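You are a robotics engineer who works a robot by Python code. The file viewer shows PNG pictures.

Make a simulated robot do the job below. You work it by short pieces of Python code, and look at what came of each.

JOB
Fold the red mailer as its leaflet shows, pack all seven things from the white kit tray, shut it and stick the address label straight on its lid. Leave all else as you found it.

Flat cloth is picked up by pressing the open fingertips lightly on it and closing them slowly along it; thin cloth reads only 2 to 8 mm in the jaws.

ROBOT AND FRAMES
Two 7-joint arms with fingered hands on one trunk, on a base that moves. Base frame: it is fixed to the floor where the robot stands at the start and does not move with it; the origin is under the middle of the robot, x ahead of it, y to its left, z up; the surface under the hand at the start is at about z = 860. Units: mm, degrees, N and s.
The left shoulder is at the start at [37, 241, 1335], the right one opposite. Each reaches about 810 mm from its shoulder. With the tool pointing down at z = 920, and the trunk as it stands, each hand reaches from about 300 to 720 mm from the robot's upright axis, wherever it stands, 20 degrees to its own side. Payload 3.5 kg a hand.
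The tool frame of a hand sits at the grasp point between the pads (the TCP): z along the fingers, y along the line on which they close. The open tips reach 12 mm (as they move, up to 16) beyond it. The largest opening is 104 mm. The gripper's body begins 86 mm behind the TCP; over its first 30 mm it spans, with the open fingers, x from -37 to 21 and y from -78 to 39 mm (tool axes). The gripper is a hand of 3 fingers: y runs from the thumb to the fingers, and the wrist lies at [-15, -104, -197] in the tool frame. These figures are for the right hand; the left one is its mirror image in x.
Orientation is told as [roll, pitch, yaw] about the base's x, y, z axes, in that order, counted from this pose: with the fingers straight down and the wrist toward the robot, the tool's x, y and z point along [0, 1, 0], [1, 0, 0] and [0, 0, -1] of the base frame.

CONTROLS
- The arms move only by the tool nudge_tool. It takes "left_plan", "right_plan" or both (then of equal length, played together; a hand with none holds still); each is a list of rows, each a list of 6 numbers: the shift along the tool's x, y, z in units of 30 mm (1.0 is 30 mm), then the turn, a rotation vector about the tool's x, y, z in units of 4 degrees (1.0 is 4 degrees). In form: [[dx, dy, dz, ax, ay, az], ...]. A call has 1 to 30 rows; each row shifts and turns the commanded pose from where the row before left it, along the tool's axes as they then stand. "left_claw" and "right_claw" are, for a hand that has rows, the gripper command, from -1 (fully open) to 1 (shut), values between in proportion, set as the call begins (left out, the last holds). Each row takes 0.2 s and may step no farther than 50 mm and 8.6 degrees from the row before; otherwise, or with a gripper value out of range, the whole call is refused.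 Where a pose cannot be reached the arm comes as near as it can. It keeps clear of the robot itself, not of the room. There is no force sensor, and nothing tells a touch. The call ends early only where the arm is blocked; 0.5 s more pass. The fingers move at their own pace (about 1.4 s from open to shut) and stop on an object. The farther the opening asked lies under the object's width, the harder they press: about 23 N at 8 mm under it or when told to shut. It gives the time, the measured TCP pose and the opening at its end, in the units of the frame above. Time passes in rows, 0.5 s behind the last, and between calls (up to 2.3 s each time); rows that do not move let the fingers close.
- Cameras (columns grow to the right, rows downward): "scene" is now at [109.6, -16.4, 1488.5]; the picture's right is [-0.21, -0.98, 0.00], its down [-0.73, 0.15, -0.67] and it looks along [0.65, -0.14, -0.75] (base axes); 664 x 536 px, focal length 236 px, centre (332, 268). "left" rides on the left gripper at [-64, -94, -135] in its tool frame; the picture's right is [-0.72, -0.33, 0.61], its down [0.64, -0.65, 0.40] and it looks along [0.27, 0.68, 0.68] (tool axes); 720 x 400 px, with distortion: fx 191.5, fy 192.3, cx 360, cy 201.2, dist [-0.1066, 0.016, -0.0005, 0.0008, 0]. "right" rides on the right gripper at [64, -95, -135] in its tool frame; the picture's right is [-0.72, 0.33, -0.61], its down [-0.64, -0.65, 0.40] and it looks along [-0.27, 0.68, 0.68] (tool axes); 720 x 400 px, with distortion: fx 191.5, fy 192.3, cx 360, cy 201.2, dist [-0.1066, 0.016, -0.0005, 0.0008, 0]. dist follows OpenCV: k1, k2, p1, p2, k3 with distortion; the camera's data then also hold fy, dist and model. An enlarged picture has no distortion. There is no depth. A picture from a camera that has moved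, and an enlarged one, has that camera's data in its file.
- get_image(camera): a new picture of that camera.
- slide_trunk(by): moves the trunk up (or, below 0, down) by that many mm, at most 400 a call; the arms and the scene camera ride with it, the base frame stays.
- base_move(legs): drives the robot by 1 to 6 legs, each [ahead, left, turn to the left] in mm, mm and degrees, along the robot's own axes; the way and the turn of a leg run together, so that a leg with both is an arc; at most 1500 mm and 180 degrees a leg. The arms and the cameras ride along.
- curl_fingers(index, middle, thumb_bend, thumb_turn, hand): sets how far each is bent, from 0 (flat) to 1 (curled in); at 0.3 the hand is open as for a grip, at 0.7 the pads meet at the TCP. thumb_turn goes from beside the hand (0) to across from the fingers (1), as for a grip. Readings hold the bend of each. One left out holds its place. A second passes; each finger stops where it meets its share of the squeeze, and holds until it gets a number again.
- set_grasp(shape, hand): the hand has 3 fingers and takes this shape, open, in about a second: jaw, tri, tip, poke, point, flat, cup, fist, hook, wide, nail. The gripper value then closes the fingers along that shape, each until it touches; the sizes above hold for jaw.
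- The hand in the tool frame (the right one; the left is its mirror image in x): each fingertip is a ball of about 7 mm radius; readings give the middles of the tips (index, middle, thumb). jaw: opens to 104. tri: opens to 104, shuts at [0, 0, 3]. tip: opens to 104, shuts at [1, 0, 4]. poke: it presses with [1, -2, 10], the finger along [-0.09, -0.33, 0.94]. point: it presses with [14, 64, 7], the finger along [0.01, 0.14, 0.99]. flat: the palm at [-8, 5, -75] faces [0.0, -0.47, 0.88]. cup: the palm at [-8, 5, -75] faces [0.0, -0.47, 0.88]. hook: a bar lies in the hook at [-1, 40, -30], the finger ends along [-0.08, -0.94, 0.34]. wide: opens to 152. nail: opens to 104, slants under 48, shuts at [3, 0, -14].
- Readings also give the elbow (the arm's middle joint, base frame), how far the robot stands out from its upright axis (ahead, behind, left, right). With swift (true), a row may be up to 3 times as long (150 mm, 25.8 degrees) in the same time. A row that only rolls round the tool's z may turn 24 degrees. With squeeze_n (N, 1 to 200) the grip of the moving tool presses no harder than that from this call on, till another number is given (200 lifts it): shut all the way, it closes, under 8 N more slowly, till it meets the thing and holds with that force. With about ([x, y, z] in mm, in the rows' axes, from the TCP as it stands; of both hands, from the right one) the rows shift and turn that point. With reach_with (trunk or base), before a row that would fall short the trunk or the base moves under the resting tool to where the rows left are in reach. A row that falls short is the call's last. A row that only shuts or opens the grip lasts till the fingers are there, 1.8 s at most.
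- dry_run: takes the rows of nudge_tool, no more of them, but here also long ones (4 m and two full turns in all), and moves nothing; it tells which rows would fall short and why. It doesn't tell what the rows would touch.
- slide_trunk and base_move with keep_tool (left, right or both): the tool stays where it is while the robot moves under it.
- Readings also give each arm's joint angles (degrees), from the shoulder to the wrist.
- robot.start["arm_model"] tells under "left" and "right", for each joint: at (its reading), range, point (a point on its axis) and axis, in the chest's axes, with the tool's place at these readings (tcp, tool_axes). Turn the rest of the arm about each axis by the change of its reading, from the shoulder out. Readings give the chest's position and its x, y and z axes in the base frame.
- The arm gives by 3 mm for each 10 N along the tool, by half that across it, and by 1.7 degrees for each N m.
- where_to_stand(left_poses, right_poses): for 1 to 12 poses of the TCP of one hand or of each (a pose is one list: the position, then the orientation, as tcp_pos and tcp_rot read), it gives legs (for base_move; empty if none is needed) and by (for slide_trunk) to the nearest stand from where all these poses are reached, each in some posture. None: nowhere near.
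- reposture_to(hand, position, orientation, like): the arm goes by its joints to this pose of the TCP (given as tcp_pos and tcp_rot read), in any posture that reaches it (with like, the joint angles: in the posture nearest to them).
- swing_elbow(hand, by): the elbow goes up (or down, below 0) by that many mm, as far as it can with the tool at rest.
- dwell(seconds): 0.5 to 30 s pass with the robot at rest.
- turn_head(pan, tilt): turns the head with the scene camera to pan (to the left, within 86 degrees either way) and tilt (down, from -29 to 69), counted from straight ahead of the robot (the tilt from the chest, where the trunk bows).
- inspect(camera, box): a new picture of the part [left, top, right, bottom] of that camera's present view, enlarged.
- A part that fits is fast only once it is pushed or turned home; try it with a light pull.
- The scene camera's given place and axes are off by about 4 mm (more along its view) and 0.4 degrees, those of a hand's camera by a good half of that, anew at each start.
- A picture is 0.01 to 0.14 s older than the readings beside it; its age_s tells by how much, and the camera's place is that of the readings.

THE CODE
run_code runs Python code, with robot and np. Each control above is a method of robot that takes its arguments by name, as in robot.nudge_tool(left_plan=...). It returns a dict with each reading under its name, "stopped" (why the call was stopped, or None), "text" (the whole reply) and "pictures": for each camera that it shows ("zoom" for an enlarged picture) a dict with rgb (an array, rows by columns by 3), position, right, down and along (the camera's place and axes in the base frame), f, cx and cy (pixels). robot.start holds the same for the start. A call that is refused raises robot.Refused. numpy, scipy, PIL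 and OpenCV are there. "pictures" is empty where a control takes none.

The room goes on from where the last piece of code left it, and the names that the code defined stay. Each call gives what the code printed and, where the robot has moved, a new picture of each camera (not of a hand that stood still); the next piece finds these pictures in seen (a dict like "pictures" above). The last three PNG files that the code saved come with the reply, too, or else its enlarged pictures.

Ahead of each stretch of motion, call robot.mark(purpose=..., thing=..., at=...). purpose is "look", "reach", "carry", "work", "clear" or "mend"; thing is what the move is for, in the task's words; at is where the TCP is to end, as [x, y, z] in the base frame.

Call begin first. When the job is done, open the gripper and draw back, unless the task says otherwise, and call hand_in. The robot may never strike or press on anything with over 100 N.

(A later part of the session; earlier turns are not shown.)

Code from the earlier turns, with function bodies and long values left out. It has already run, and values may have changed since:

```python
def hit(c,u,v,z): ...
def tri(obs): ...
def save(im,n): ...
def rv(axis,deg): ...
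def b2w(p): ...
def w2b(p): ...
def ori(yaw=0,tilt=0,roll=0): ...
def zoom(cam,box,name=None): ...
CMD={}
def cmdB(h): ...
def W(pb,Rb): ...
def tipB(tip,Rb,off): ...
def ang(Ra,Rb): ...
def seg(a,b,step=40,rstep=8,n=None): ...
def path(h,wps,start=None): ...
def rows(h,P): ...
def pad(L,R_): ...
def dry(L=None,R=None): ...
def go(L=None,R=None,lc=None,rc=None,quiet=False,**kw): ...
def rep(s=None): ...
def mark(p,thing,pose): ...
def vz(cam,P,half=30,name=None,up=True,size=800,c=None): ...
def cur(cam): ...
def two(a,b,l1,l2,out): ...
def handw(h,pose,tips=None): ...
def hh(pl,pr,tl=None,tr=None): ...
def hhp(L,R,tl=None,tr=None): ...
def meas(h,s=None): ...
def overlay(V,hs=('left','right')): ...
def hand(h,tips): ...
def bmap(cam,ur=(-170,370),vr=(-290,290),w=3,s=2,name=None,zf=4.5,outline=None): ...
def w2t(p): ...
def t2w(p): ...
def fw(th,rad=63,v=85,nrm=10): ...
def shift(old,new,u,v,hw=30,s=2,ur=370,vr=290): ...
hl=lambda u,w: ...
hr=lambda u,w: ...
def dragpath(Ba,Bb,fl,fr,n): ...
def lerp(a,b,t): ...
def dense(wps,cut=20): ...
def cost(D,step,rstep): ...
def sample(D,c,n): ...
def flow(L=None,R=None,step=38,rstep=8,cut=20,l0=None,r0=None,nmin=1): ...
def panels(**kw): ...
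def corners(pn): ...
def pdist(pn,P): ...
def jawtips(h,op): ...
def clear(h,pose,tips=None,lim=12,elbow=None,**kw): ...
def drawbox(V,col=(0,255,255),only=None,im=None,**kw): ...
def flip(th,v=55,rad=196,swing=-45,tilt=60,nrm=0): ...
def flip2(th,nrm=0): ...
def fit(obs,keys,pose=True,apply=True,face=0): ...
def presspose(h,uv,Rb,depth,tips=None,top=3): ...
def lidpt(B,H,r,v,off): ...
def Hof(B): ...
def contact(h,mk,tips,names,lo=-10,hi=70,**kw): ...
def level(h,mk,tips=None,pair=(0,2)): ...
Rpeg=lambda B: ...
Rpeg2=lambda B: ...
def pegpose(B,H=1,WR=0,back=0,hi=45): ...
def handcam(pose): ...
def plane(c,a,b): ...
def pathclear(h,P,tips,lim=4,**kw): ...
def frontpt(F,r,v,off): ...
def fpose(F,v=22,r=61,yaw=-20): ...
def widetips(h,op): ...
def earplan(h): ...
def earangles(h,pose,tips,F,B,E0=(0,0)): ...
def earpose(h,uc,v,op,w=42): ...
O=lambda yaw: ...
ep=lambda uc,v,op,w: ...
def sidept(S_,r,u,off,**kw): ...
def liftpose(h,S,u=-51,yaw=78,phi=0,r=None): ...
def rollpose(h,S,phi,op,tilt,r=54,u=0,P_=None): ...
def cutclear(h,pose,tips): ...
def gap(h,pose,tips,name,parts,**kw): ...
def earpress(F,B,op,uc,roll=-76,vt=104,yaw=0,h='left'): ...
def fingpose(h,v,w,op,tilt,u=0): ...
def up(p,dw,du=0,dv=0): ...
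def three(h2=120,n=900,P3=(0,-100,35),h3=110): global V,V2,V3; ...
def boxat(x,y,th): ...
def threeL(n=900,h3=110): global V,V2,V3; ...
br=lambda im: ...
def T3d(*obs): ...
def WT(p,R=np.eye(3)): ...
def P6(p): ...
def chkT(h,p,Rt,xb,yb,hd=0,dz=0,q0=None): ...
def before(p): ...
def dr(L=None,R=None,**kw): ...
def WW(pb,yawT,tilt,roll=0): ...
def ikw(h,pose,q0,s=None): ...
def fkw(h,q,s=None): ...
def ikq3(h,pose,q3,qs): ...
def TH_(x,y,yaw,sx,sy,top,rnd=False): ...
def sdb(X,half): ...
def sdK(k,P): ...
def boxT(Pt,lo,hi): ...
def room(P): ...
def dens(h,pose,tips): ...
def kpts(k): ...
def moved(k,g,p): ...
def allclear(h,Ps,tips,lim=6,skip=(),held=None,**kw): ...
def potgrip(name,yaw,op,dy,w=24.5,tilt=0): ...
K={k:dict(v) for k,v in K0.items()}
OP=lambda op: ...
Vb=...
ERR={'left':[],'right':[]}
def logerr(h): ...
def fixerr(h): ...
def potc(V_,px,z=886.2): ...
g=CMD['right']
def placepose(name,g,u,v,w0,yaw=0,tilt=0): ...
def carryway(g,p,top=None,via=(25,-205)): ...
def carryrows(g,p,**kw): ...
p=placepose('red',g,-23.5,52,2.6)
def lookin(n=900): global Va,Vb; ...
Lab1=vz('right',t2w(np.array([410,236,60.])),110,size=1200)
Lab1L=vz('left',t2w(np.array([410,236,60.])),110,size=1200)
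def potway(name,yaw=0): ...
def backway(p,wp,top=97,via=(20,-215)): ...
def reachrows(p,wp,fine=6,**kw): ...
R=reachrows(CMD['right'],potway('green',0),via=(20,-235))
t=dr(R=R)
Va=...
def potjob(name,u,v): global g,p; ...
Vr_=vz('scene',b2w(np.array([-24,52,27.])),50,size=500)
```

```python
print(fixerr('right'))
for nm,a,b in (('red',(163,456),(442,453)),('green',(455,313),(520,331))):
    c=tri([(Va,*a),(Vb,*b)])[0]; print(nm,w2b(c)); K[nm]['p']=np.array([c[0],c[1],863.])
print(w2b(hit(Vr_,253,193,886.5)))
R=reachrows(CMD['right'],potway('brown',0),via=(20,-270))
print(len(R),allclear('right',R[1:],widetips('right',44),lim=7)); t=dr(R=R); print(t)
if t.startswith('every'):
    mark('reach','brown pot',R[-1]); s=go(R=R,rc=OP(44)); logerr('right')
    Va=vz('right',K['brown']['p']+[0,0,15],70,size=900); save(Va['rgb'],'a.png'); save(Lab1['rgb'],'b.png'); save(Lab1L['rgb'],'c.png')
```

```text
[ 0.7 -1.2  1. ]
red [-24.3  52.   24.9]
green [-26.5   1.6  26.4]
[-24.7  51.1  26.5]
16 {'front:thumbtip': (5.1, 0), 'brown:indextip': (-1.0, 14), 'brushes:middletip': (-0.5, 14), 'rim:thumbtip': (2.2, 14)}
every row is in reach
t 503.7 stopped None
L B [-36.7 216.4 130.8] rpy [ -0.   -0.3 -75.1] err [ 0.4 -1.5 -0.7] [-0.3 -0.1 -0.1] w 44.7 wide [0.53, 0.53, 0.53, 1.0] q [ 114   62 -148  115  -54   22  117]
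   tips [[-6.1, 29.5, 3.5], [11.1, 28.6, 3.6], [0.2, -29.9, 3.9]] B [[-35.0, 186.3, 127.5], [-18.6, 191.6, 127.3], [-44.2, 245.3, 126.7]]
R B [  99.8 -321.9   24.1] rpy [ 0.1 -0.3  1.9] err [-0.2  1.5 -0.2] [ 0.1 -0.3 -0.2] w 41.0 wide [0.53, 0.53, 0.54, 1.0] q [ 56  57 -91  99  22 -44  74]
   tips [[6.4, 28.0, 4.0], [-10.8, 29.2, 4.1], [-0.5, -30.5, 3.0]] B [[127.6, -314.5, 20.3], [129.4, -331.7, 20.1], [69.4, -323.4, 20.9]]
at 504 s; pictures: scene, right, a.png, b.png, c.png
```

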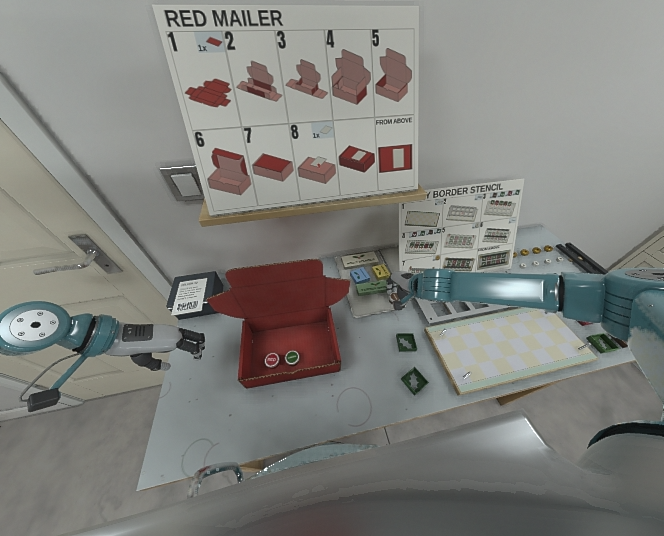

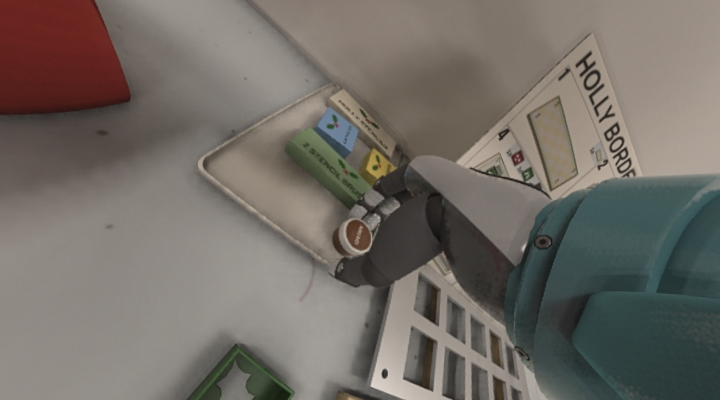

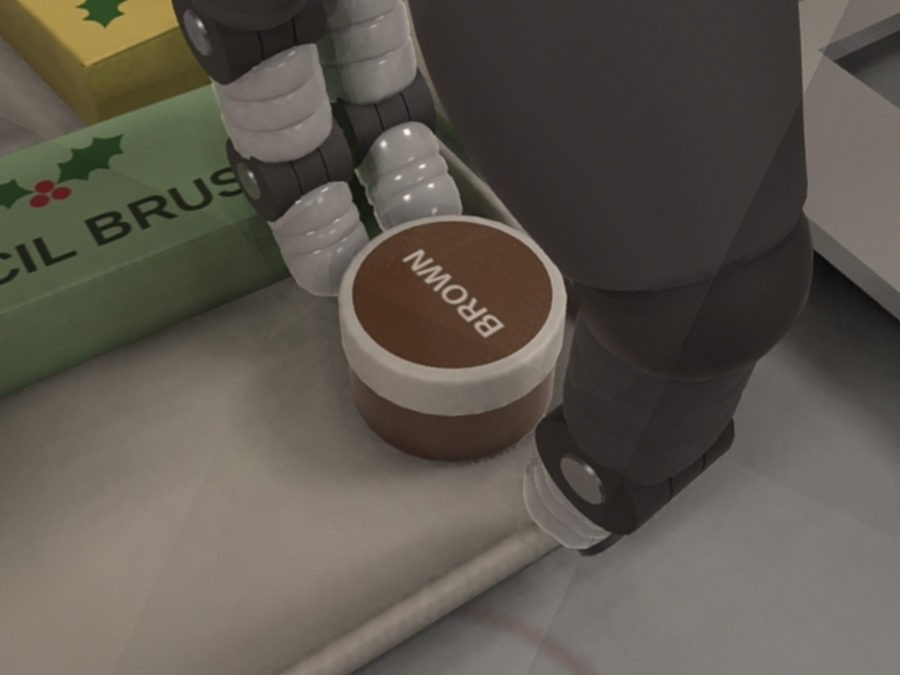

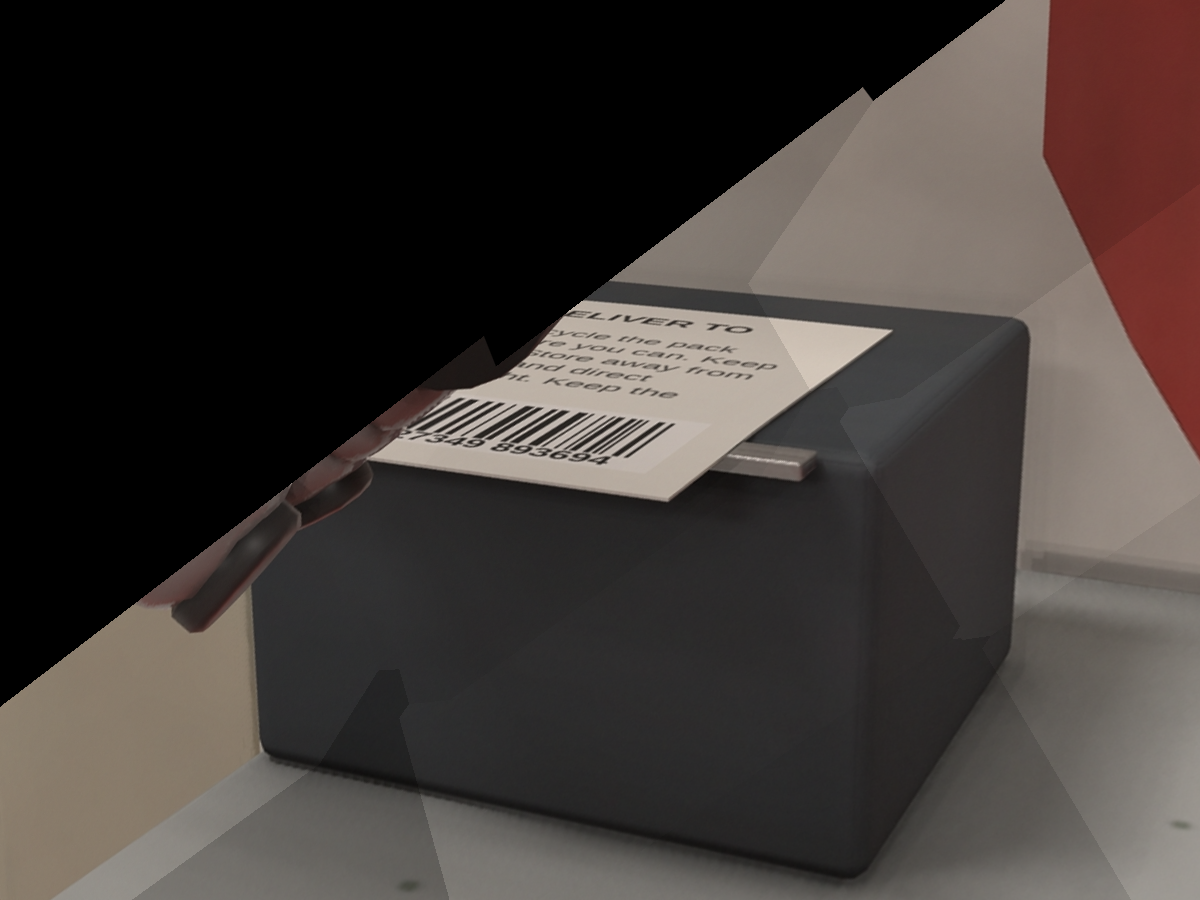

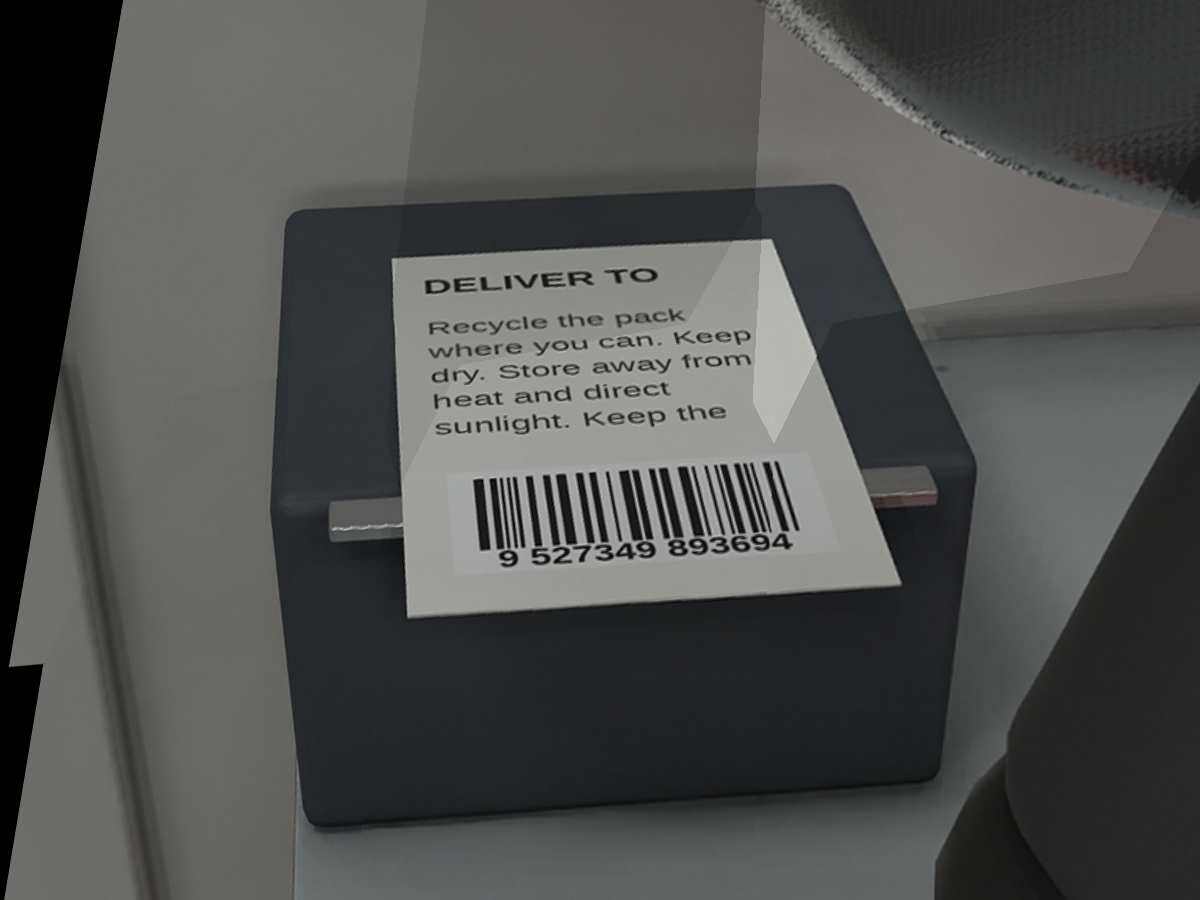

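```python
ok=potjob('brown',-26,-38); lookin(); print(ERR)
Ts=vz('scene',t2w(np.array([420,-305,15.])),130,size=1200); save(Ts['rgb'],'b.png')
```

```text
27.1 [[5.7, 19.0, 3.9], [-11.6, 20.3, 3.9], [0.4, -21.0, 3.0]]
14 {'green:HELD': (4.6, 12), 'front:thumb': (0.9, 12), 'floor:HELD': (0.0, 12), 'table:HELD': (2.6, 12)}
every row is in reach
t 508.2 stopped None
L B [-36.4 216.2 130.8] rpy [ -0.   -0.3 -75.1] err [ 0.7 -1.7 -0.7] [-0.3 -0.1 -0.1] w 44.7 wide [0.53, 0.53, 0.53, 1.0] q [ 113   62 -148  115  -54   22  117]
   tips [[-6.1, 29.5, 3.5], [11.1, 28.6, 3.6], [0.2, -29.9, 3.9]] B [[-34.7, 186.1, 127.5], [-18.3, 191.4, 127.3], [-43.9, 245.1, 126.7]]
R B [-30. -35.  25.] rpy [-0.1  0.  -0.4] err [-1.7  1.4  0.6] [-0.1  0.  -0.4] w 25.4 wide [0.64, 0.59, 0.6, 1.0] q [ 48  16 -96 105   7 -90  98]
   tips [[6.1, 16.3, 3.1], [-11.6, 20.3, 3.9], [0.4, -21.0, 3.0]] B [[-13.7, -29.0, 21.9], [-9.8, -46.7, 21.1], [-51.0, -34.4, 22.0]]
{'left': [], 'right': [array([ 0. ,  1.5, -0.2]), array([-0.1,  0.7, -0.1]), array([-1.5,  1.7,  0.6])]}
at 508 s; pictures: scene, right, a.png, b.png
```

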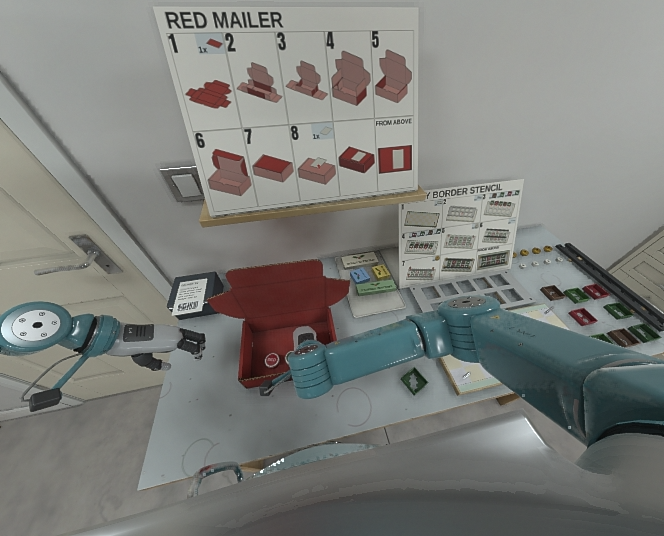

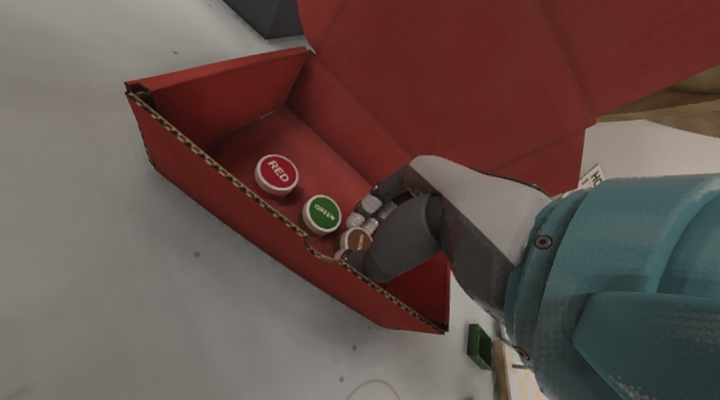

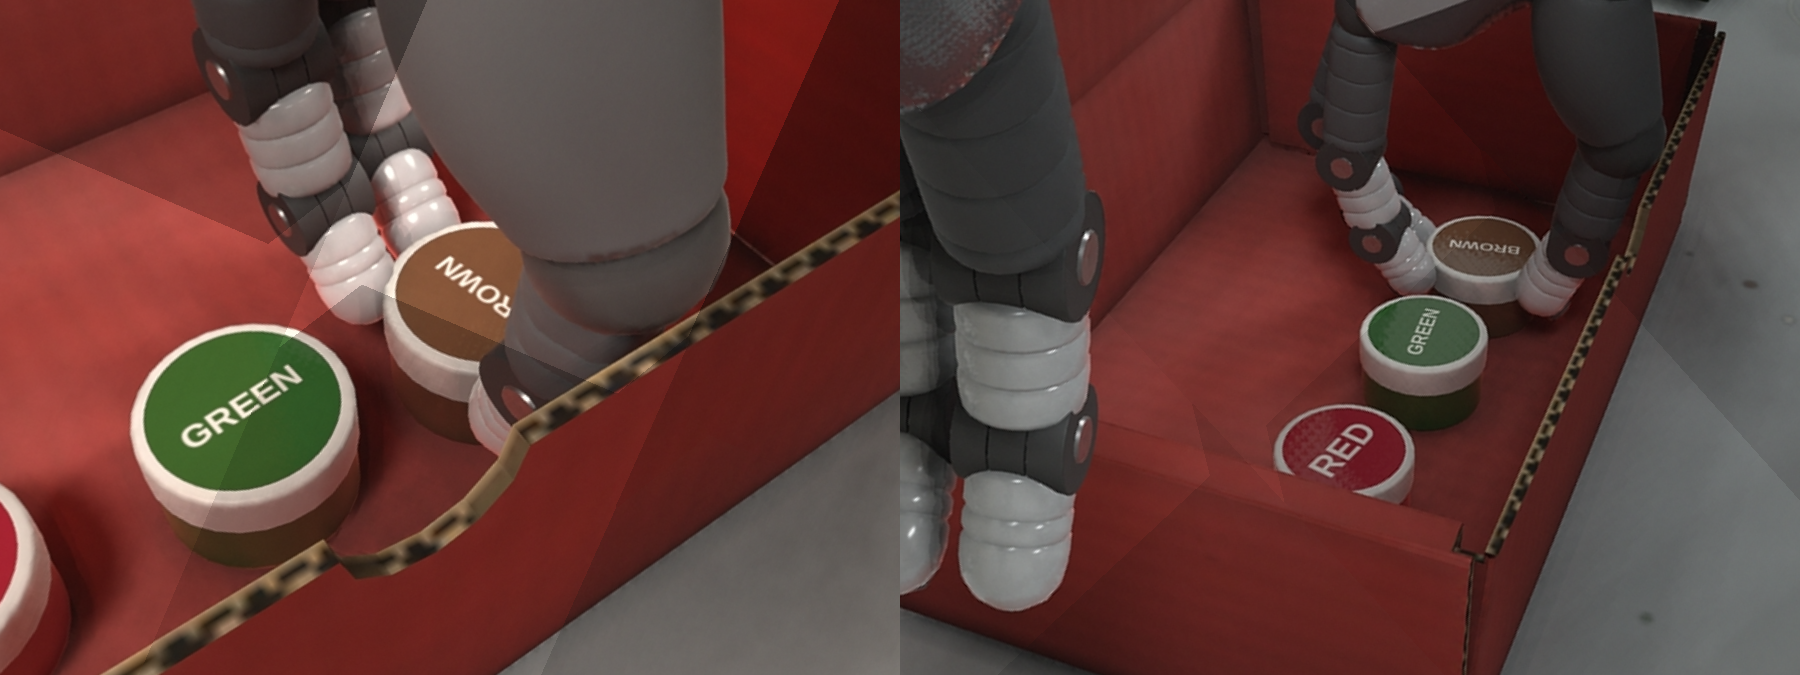

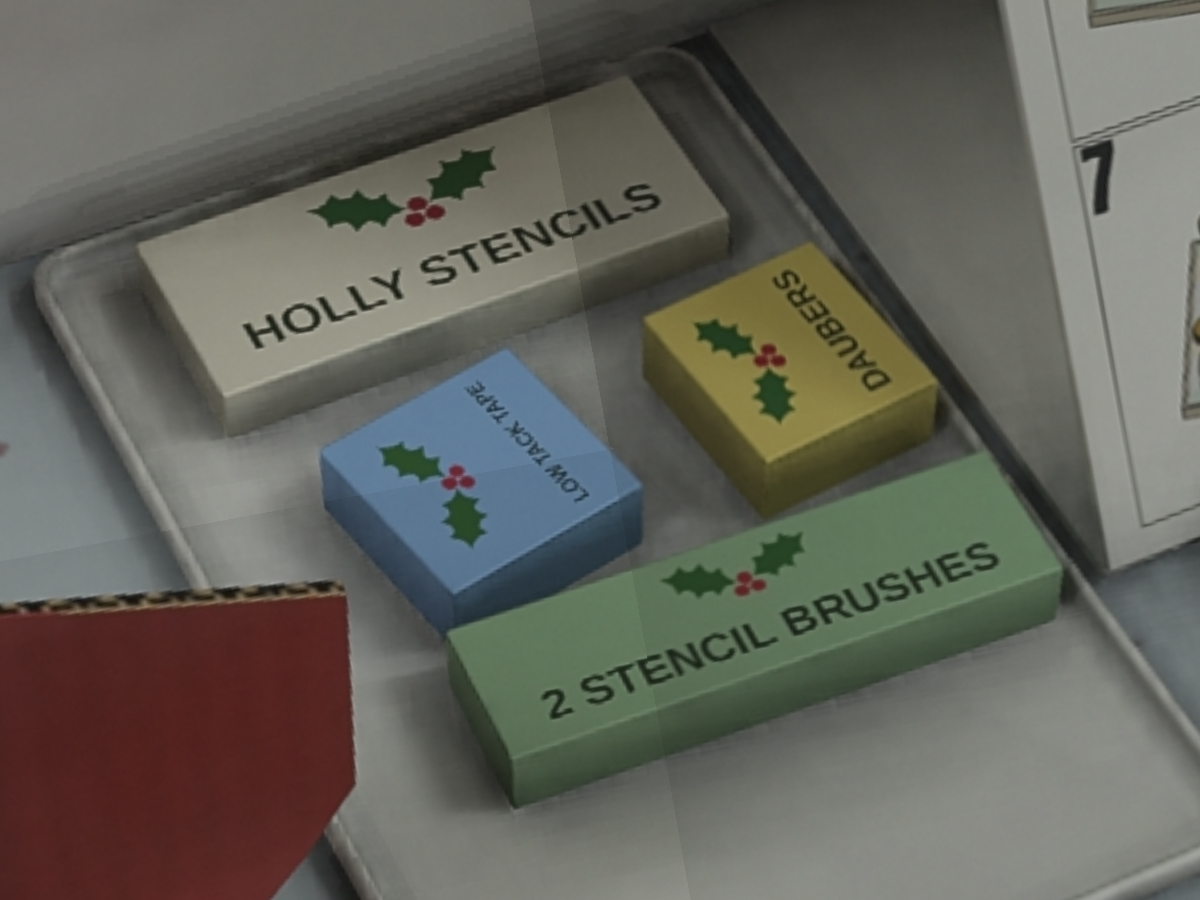

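```python
print(fixerr('right'))
c=tri([(Va,470,296),(Vb,587,247)])[0]; print('brown',w2b(c)); K['brown']['p']=np.array([c[0],c[1],863.])
def rect(V_,px,z):
    P=np.array([hit(V_,*q,z) for q in px]); c=P.mean(0); ex=(P[0]+P[1]-P[2]-P[3])/2; ey=(P[0]+P[3]-P[1]-P[2])/2
    w1,w2=np.linalg.norm(ex),np.linalg.norm(ey); yaw=(np.degrees(np.arctan2(ex[1],ex[0]))*w1**2+(np.degrees(np.arctan2(ey[1],ey[0]))-90)*w2**2)/(w1**2+w2**2)
    return c,yaw,w1,w2
for nm,px,z in (('stencils',[(137,243),(627,77),(729,215),(225,398)],878.5),('tape',[(321,452),(505,349),(642,483),(455,594)],884),('daubers',[(642,317),(809,242),(937,382),(768,463)],883),('brushes',[(447,633),(987,453),(1062,567),(512,757)],881.5)):
    c,yaw,w1,w2=rect(Ts,px,z); print(nm,w2t(c).round(1),round(yaw+6.15,1),round(w1,1),round(w2,1),'model',w2t(K[nm]['p']).round(1))
def boxgrip(name,op,gapf,wtip,dx=0,tilt=0):
    "fingers' pads gapf behind the thing's back face, finger tips at height wtip"
    k=K[name]; Rw=k['R']@ori(0,tilt); tp=widetips('right',op); mid=(tp[0]+tp[1])/2; mid=np.array([-1.2,mid[1],mid[2]])
    t=k['p']+k['R']@np.array([k['s'][0]/2+gapf+7.3,dx,0]); t[2]=860+wtip; return (t-Rw@mid,Rw)
for gapf,wt in ((2.5,34),(1.5,27),(-3,21),(-8,16.5),(-11,13.5)):
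    print(gapf,wt,allclear('right',[boxgrip('brushes',44,gapf,wt,dx=1)],widetips('right',44),lim=7))
```

```text
[-0.5  1.3  0.1]
brown [-32.5 -37.3  30.4]
stencils [ 493.1 -298.2   18.5] 0.8 51.6 124.0 model [ 493.3 -298.8    2.5]
tape [ 419.4 -276.6   24. ] 12.0 48.7 49.0 model [ 419.5 -277.4    2.5]
daubers [ 422.2 -351.8   23. ] 6.2 49.9 44.1 model [ 421.9 -352.2    2.5]
brushes [ 363.8 -314.2   21.5] -2.4 34.3 124.3 model [ 363.7 -314.8    2.5]
2.5 34 {'tape:indextip': (6.4, 0), 'daubers:middletip': (5.9, 0)}
1.5 27 {'brushes:middletip': (2.7, 0), 'tape:indextip': (2.3, 0), 'daubers:middletip': (2.4, 0)}
-3 21 {'brushes:indextip': (-3.0, 0), 'tape:indextip': (1.1, 0), 'daubers:middletip': (1.5, 0)}
-8 16.5 {'tray:middletip': (6.5, 0), 'brushes:indextip': (-8.0, 0), 'tape:index': (1.8, 0), 'daubers:middle': (1.5, 0)}
-11 13.5 {'tray:middletip': (3.5, 0), 'brushes:indextip': (-11.0, 0), 'tape:index': (3.5, 0), 'daubers:middle': (2.1, 0), 'table:middletip': (5.9, 0)}
at 508 s; pictures: none, as the robot has not moved
```

```python
def leave(op,du=0,h=26,top=70):
    p=CMD['right']; a=up(p,0.5,du=du); _,R=flow(R=[up(a,h),(up(a,top-w2b(a[0])[2],du=1))],r0=a,step=30,cut=10)
    mark('clear','thing set down in the mailer',R[-1]); s=go(R=[a]+R,rc=OP(op),quiet=True); return s
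def reach2(wp,nf,fine=5,top=97,via=(20,-235)):
    p=CMD['right']; pb=w2b(p[0]); mid=lerp(p,wp[0],.6)[1]
    w_=[(b2w(np.array([pb[0]+2,pb[1]-6,top])),p[1]),(b2w(np.array([pb[0]+3,-140,top])),p[1]),(b2w(np.array([via[0],via[1],top-6])),mid)]+wp[:-nf]
    _,Ra=flow(R=w_,step=38,cut=26); _,Rb_=flow(R=wp[-nf:],r0=Ra[-1],step=fine,cut=3); return Ra+Rb_
op=60; wp=[boxgrip('brushes',op,gf,wt,dx=1) for gf,wt in ((2,70),(2,36),(1.5,24.5),(-3.5,18.5),(-8,14))]
for q in wp[1:]: print(allclear('right',[q],widetips('right',op),lim=7))
s=leave(42,du=3,top=72); R=reach2(wp,3,fine=6)
print(len(R),allclear('right',R[:-5],widetips('right',op),lim=10)); t=dr(R=R); print(t)
if t.startswith('every'):
    mark('reach','stencil brushes',R[-1]); s=go(R=R,rc=OP(op)); logerr('right')
    Va=vz('right',K['brushes']['p']+[0,0,15],100,size=1000); save(Va['rgb'],'a.png')
```

```text
{}
{'brushes:middletip': (1.8, 0), 'tape:indextip': (1.6, 0), 'daubers:middletip': (1.5, 0)}
{'brushes:middletip': (-3.5, 0), 'tape:indextip': (1.9, 0), 'daubers:middletip': (1.7, 0)}
{'tray:middletip': (4.0, 0), 'brushes:middletip': (-8.0, 0), 'tape:index': (3.2, 0), 'daubers:middle': (2.1, 0), 'table:middletip': (6.4, 0)}
16 {'brushes:middletip': (9.3, 10), 'tape:indextip': (8.2, 10), 'daubers:middletip': (7.6, 10)}
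every row is in reach
t 513.0 stopped None
L B [-36.4 216.3 130.7] rpy [ -0.   -0.3 -75.1] err [ 0.6 -1.6 -0.8] [-0.3 -0.1 -0.1] w 44.7 wide [0.53, 0.53, 0.53, 1.0] q [ 114   62 -148  115  -54   22  117]
   tips [[-6.1, 29.5, 3.5], [11.1, 28.6, 3.6], [0.2, -29.9, 3.9]] B [[-34.7, 186.2, 127.4], [-18.3, 191.5, 127.2], [-44.0, 245.2, 126.6]]
R B [ 139.  -279.3   17.6] rpy [ 0.   0.  -0.3] err [ 0.7 -0.5 -0.9] [0. 0. 0.] w 58.7 wide [0.47, 0.47, 0.48, 1.0] q [ 57  46 -89  90  24 -48  73]
   tips [[6.2, 36.5, 4.3], [-10.9, 37.2, 5.1], [0.2, -38.5, 2.6]] B [[175.5, -273.3, 13.3], [176.1, -290.4, 12.5], [100.5, -279.0, 15.0]]
at 513 s; pictures: scene, right, a.png
```

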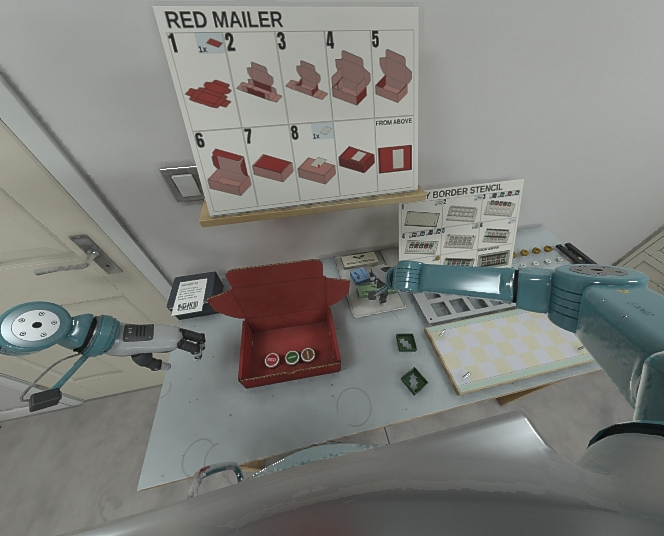

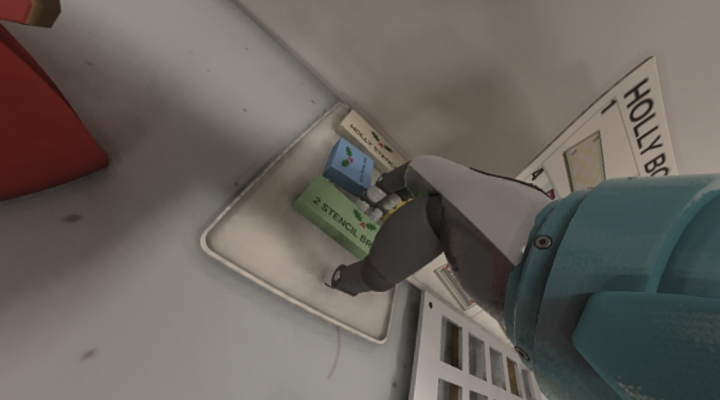

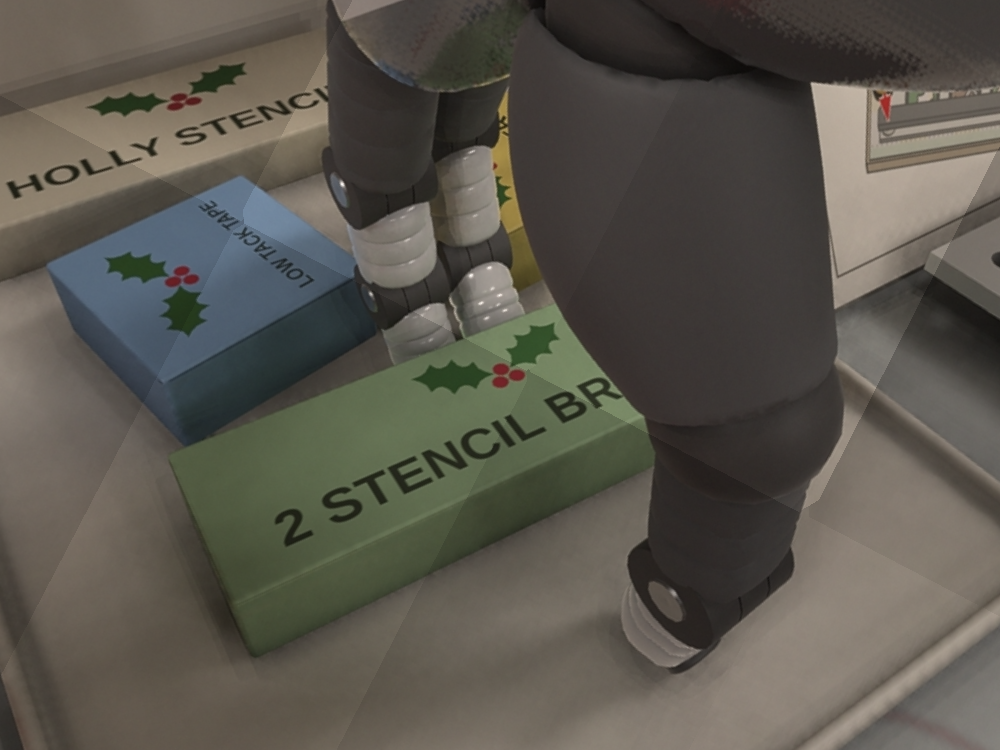

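```python
mark('work','stencil brushes',CMD['right']); s=go(R=[CMD['right']],rc=1,squeeze_n=14); logerr('right')
Va=vz('right',meas('right')[0]+[0,15,0],100,size=1000); save(Va['rgb'],'a.png')
V=vz('scene',b2w(np.array([-10,0,20.])),140,size=1000); save(drawbox(V),'b.png')
```

```text
t 515.0 stopped None
L B [-36.3 216.2 130.7] rpy [ -0.   -0.3 -75.1] err [ 0.8 -1.7 -0.8] [-0.3 -0.1 -0.1] w 44.7 wide [0.53, 0.53, 0.53, 1.0] q [ 114   62 -148  115  -54   22  117]
   tips [[-6.1, 29.5, 3.5], [11.1, 28.6, 3.6], [0.2, -29.9, 3.9]] B [[-34.6, 186.1, 127.4], [-18.2, 191.4, 127.2], [-43.8, 245.1, 126.6]]
R B [ 138.9 -279.6   17.2] rpy [ 0.   0.  -0.3] err [ 0.7 -0.7 -1.3] [0. 0. 0.] w 29.9 wide [0.6, 0.6, 0.57, 1.0] q [ 57  46 -89  90  24 -48  73]
   tips [[5.0, 21.7, 3.9], [-11.4, 19.6, 4.1], [0.5, -25.1, 2.8]] B [[160.6, -274.7, 13.3], [158.5, -291.0, 13.1], [113.8, -278.9, 14.4]]
at 515 s; pictures: scene, right, a.png, b.png
```

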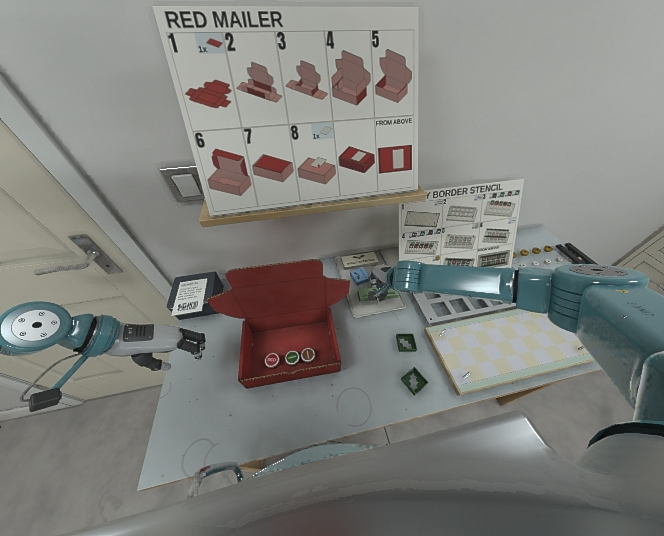

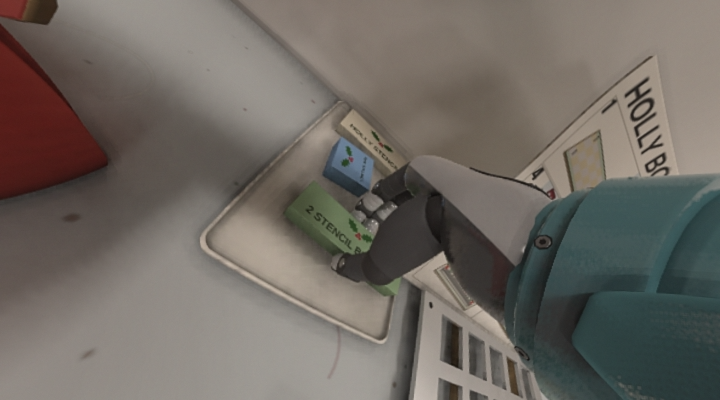

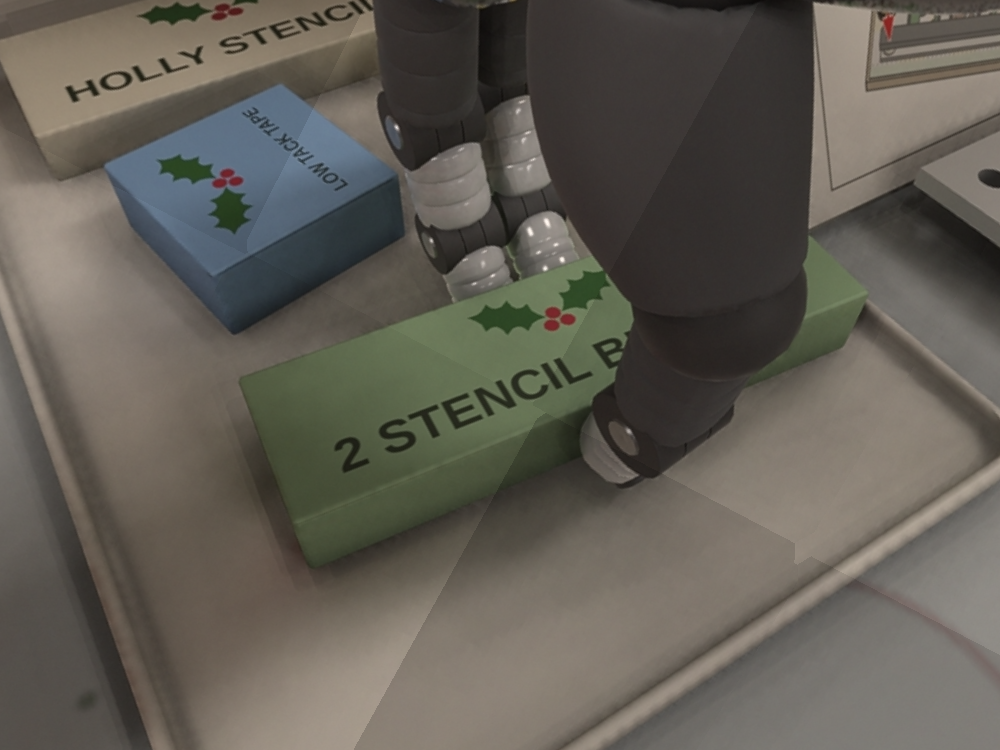

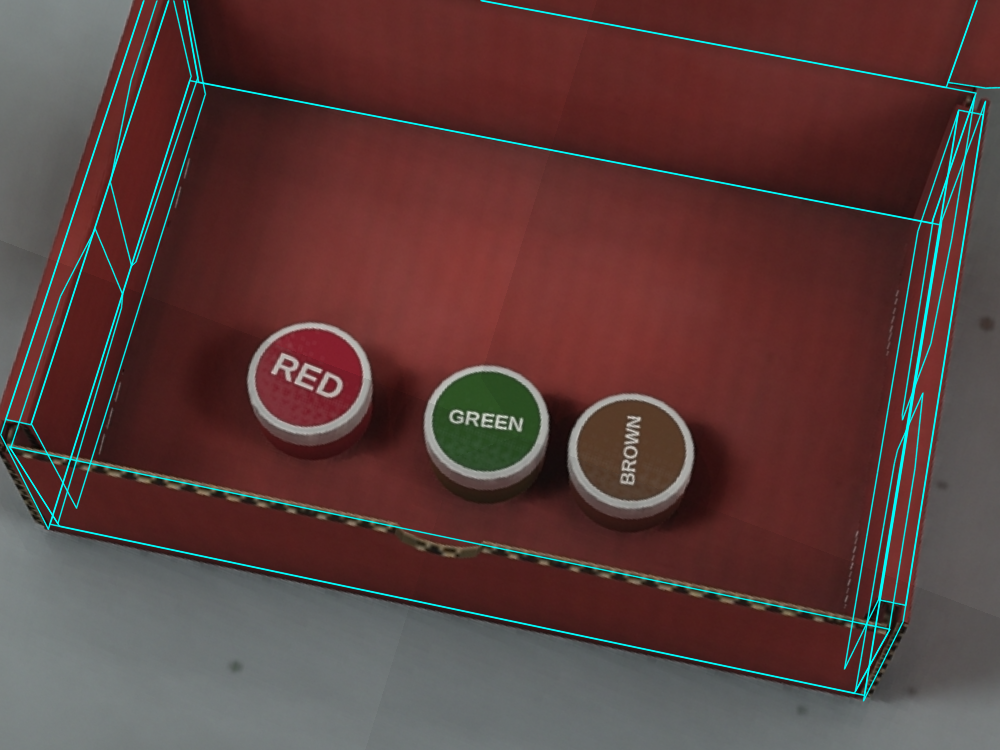

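```python
for nm,q in (('red',(310,377)),('green',(487,420)),('brown',(631,449))):
    c=hit(V,*q,886.5); print(nm,w2b(c).round(1)); K[nm]['p']=np.array([c[0],c[1],863.])
def rect3(name,V_,BL,FL,FR,z):
    a,b,c=[hit(V_,*q,z) for q in (BL,FL,FR)]; ey=b-c; ex=a-b; k=K[name]
    wy,wx=np.linalg.norm(ey),np.linalg.norm(ex); yaw=((np.degrees(np.arctan2(ey[1],ey[0]))-90)*wy**2+np.degrees(np.arctan2(ex[1],ex[0]))*wx**2)/(wx**2+wy**2)
    cc=(a+c)/2; k['p']=np.array([cc[0],cc[1],862.5]); k['R']=rv([0,0,1],yaw); print(name,w2t(cc).round(1),round(yaw+6.15,1),round(wx,1),round(wy,1))
rect3('brushes',Va,(239,379),(295,521),(868,291),881.7)
print(fixerr('right')); g=CMD['right']; print('in hand',(K['brushes']['p']-g[0])@g[1])
for u in (22,24,26):
    p=placepose('brushes',g,u,25,2.6); print(u,w2b(p[0]).round(1),allclear('right',[p,up(p,20),up(p,40),up(p,60),up(p,80)],widetips('right',41),lim=6,skip=('floor','table'),held=('brushes',g)))
```

```text
red [-24.7  50.6  26.5]
green [-26.8  -0.   26.5]
brown [-26.7 -40.3  26.5]
brushes [ 341.2 -312.6   21.7] -5.0 34.3 124.4
[ 0.6 -0.7 -1.1]
in hand [-0.5 -2.3 14.9]
22 [24.3 25.6 17.5] {'red:thumbtip': (3.6, 0), 'green:thumbtip': (2.6, 0), 'back:middle': (-0.0, 0), 'lid:middle': (-2.4, 4)}
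24 [26.3 25.6 17.5] {'red:thumbtip': (4.6, 0), 'green:thumbtip': (3.7, 0), 'back:middle': (-2.0, 0), 'lid:middle': (-4.4, 4)}
26 [28.3 25.6 17.5] {'red:thumbtip': (5.6, 0), 'green:thumbtip': (4.8, 0), 'back:middle': (-4.0, 0), 'lid:middle': (-6.3, 4)}
at 515 s; pictures: none, as the robot has not moved
```

```python
def carry2(g,p,top=None,via=(25,-235),du=-7,lift=(-4,32)):
    top=top or (w2b(g[0])[2]+83); pb=w2b(p[0]); mid=lerp(g,p,.5)[1]
    w_=[up(g,lift[1],du=lift[0]),(b2w(np.array([via[0],via[1],top-8])),mid),(b2w(np.array([pb[0]+du,-170,top])),p[1]),(b2w(np.array([pb[0]+du,pb[1],top])),p[1]),up(p,36,du=-1),up(p,14)]
    _,Ra=flow(R=w_,step=34,cut=24,r0=g); _,Rb_=flow(R=[p],r0=Ra[-1],step=7.2); return Ra+Rb_
p=placepose('brushes',g,20.5,25,2.6); R=carry2(g,p,via=(45,-270))
print(len(R),allclear('right',R[1:],widetips('right',34),lim=7,held=('brushes',g))); t=dr(R=R); print(t)
c=allclear('right',R[1:],widetips('right',34),lim=0.5,held=('brushes',g),skip=('floor',))
if t.startswith('every') and not c:
    mark('carry','stencil brushes',p); go(R=R); logerr('right'); K['brushes']=moved(K['brushes'],g,p); lookin()
    Ts=vz('scene',t2w(np.array([440,-305,15.])),120,size=1100); save(Ts['rgb'],'b.png')
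```

```text
17 {'wingR:index': (2.2, 5), 'wingR:middle': (4.8, 6), 'lid:middle': (5.6, 12), 'back:middle': (3.3, 15), 'red:thumbtip': (4.2, 15), 'green:thumbtip': (3.5, 15), 'floor:HELD': (0.0, 15), 'table:HELD': (2.6, 15), 'table:thumbtip': (5.2, 15), 'floor:thumbtip': (2.2, 15)}
every row is in reach
t 518.8 stopped None
L B [-36.4 216.3 130.8] rpy [ -0.   -0.3 -75.1] err [ 0.6 -1.6 -0.7] [-0.3 -0.1 -0.1] w 44.7 wide [0.53, 0.53, 0.53, 1.0] q [ 114   62 -148  115  -54   22  117]
   tips [[-6.1, 29.5, 3.5], [11.1, 28.6, 3.6], [0.2, -29.9, 3.9]] B [[-34.7, 186.2, 127.5], [-18.3, 191.5, 127.3], [-44.0, 245.2, 126.7]]
R B [22.5 26.1 17.2] rpy [-0.1 -0.3  2.2] err [-0.4  0.5 -0.3] [-0.1 -0.3 -0.3] w 28.1 wide [0.6, 0.59, 0.58, 1.0] q [ 52   4 -94  86  11 -81  92]
   tips [[6.1, 20.0, 4.0], [-11.5, 21.6, 2.9], [-0.8, -25.1, 3.5]] B [[42.2, 33.0, 13.3], [44.5, 15.4, 14.4], [-2.6, 24.3, 13.6]]
at 519 s; pictures: scene, right, a.png, b.png
```

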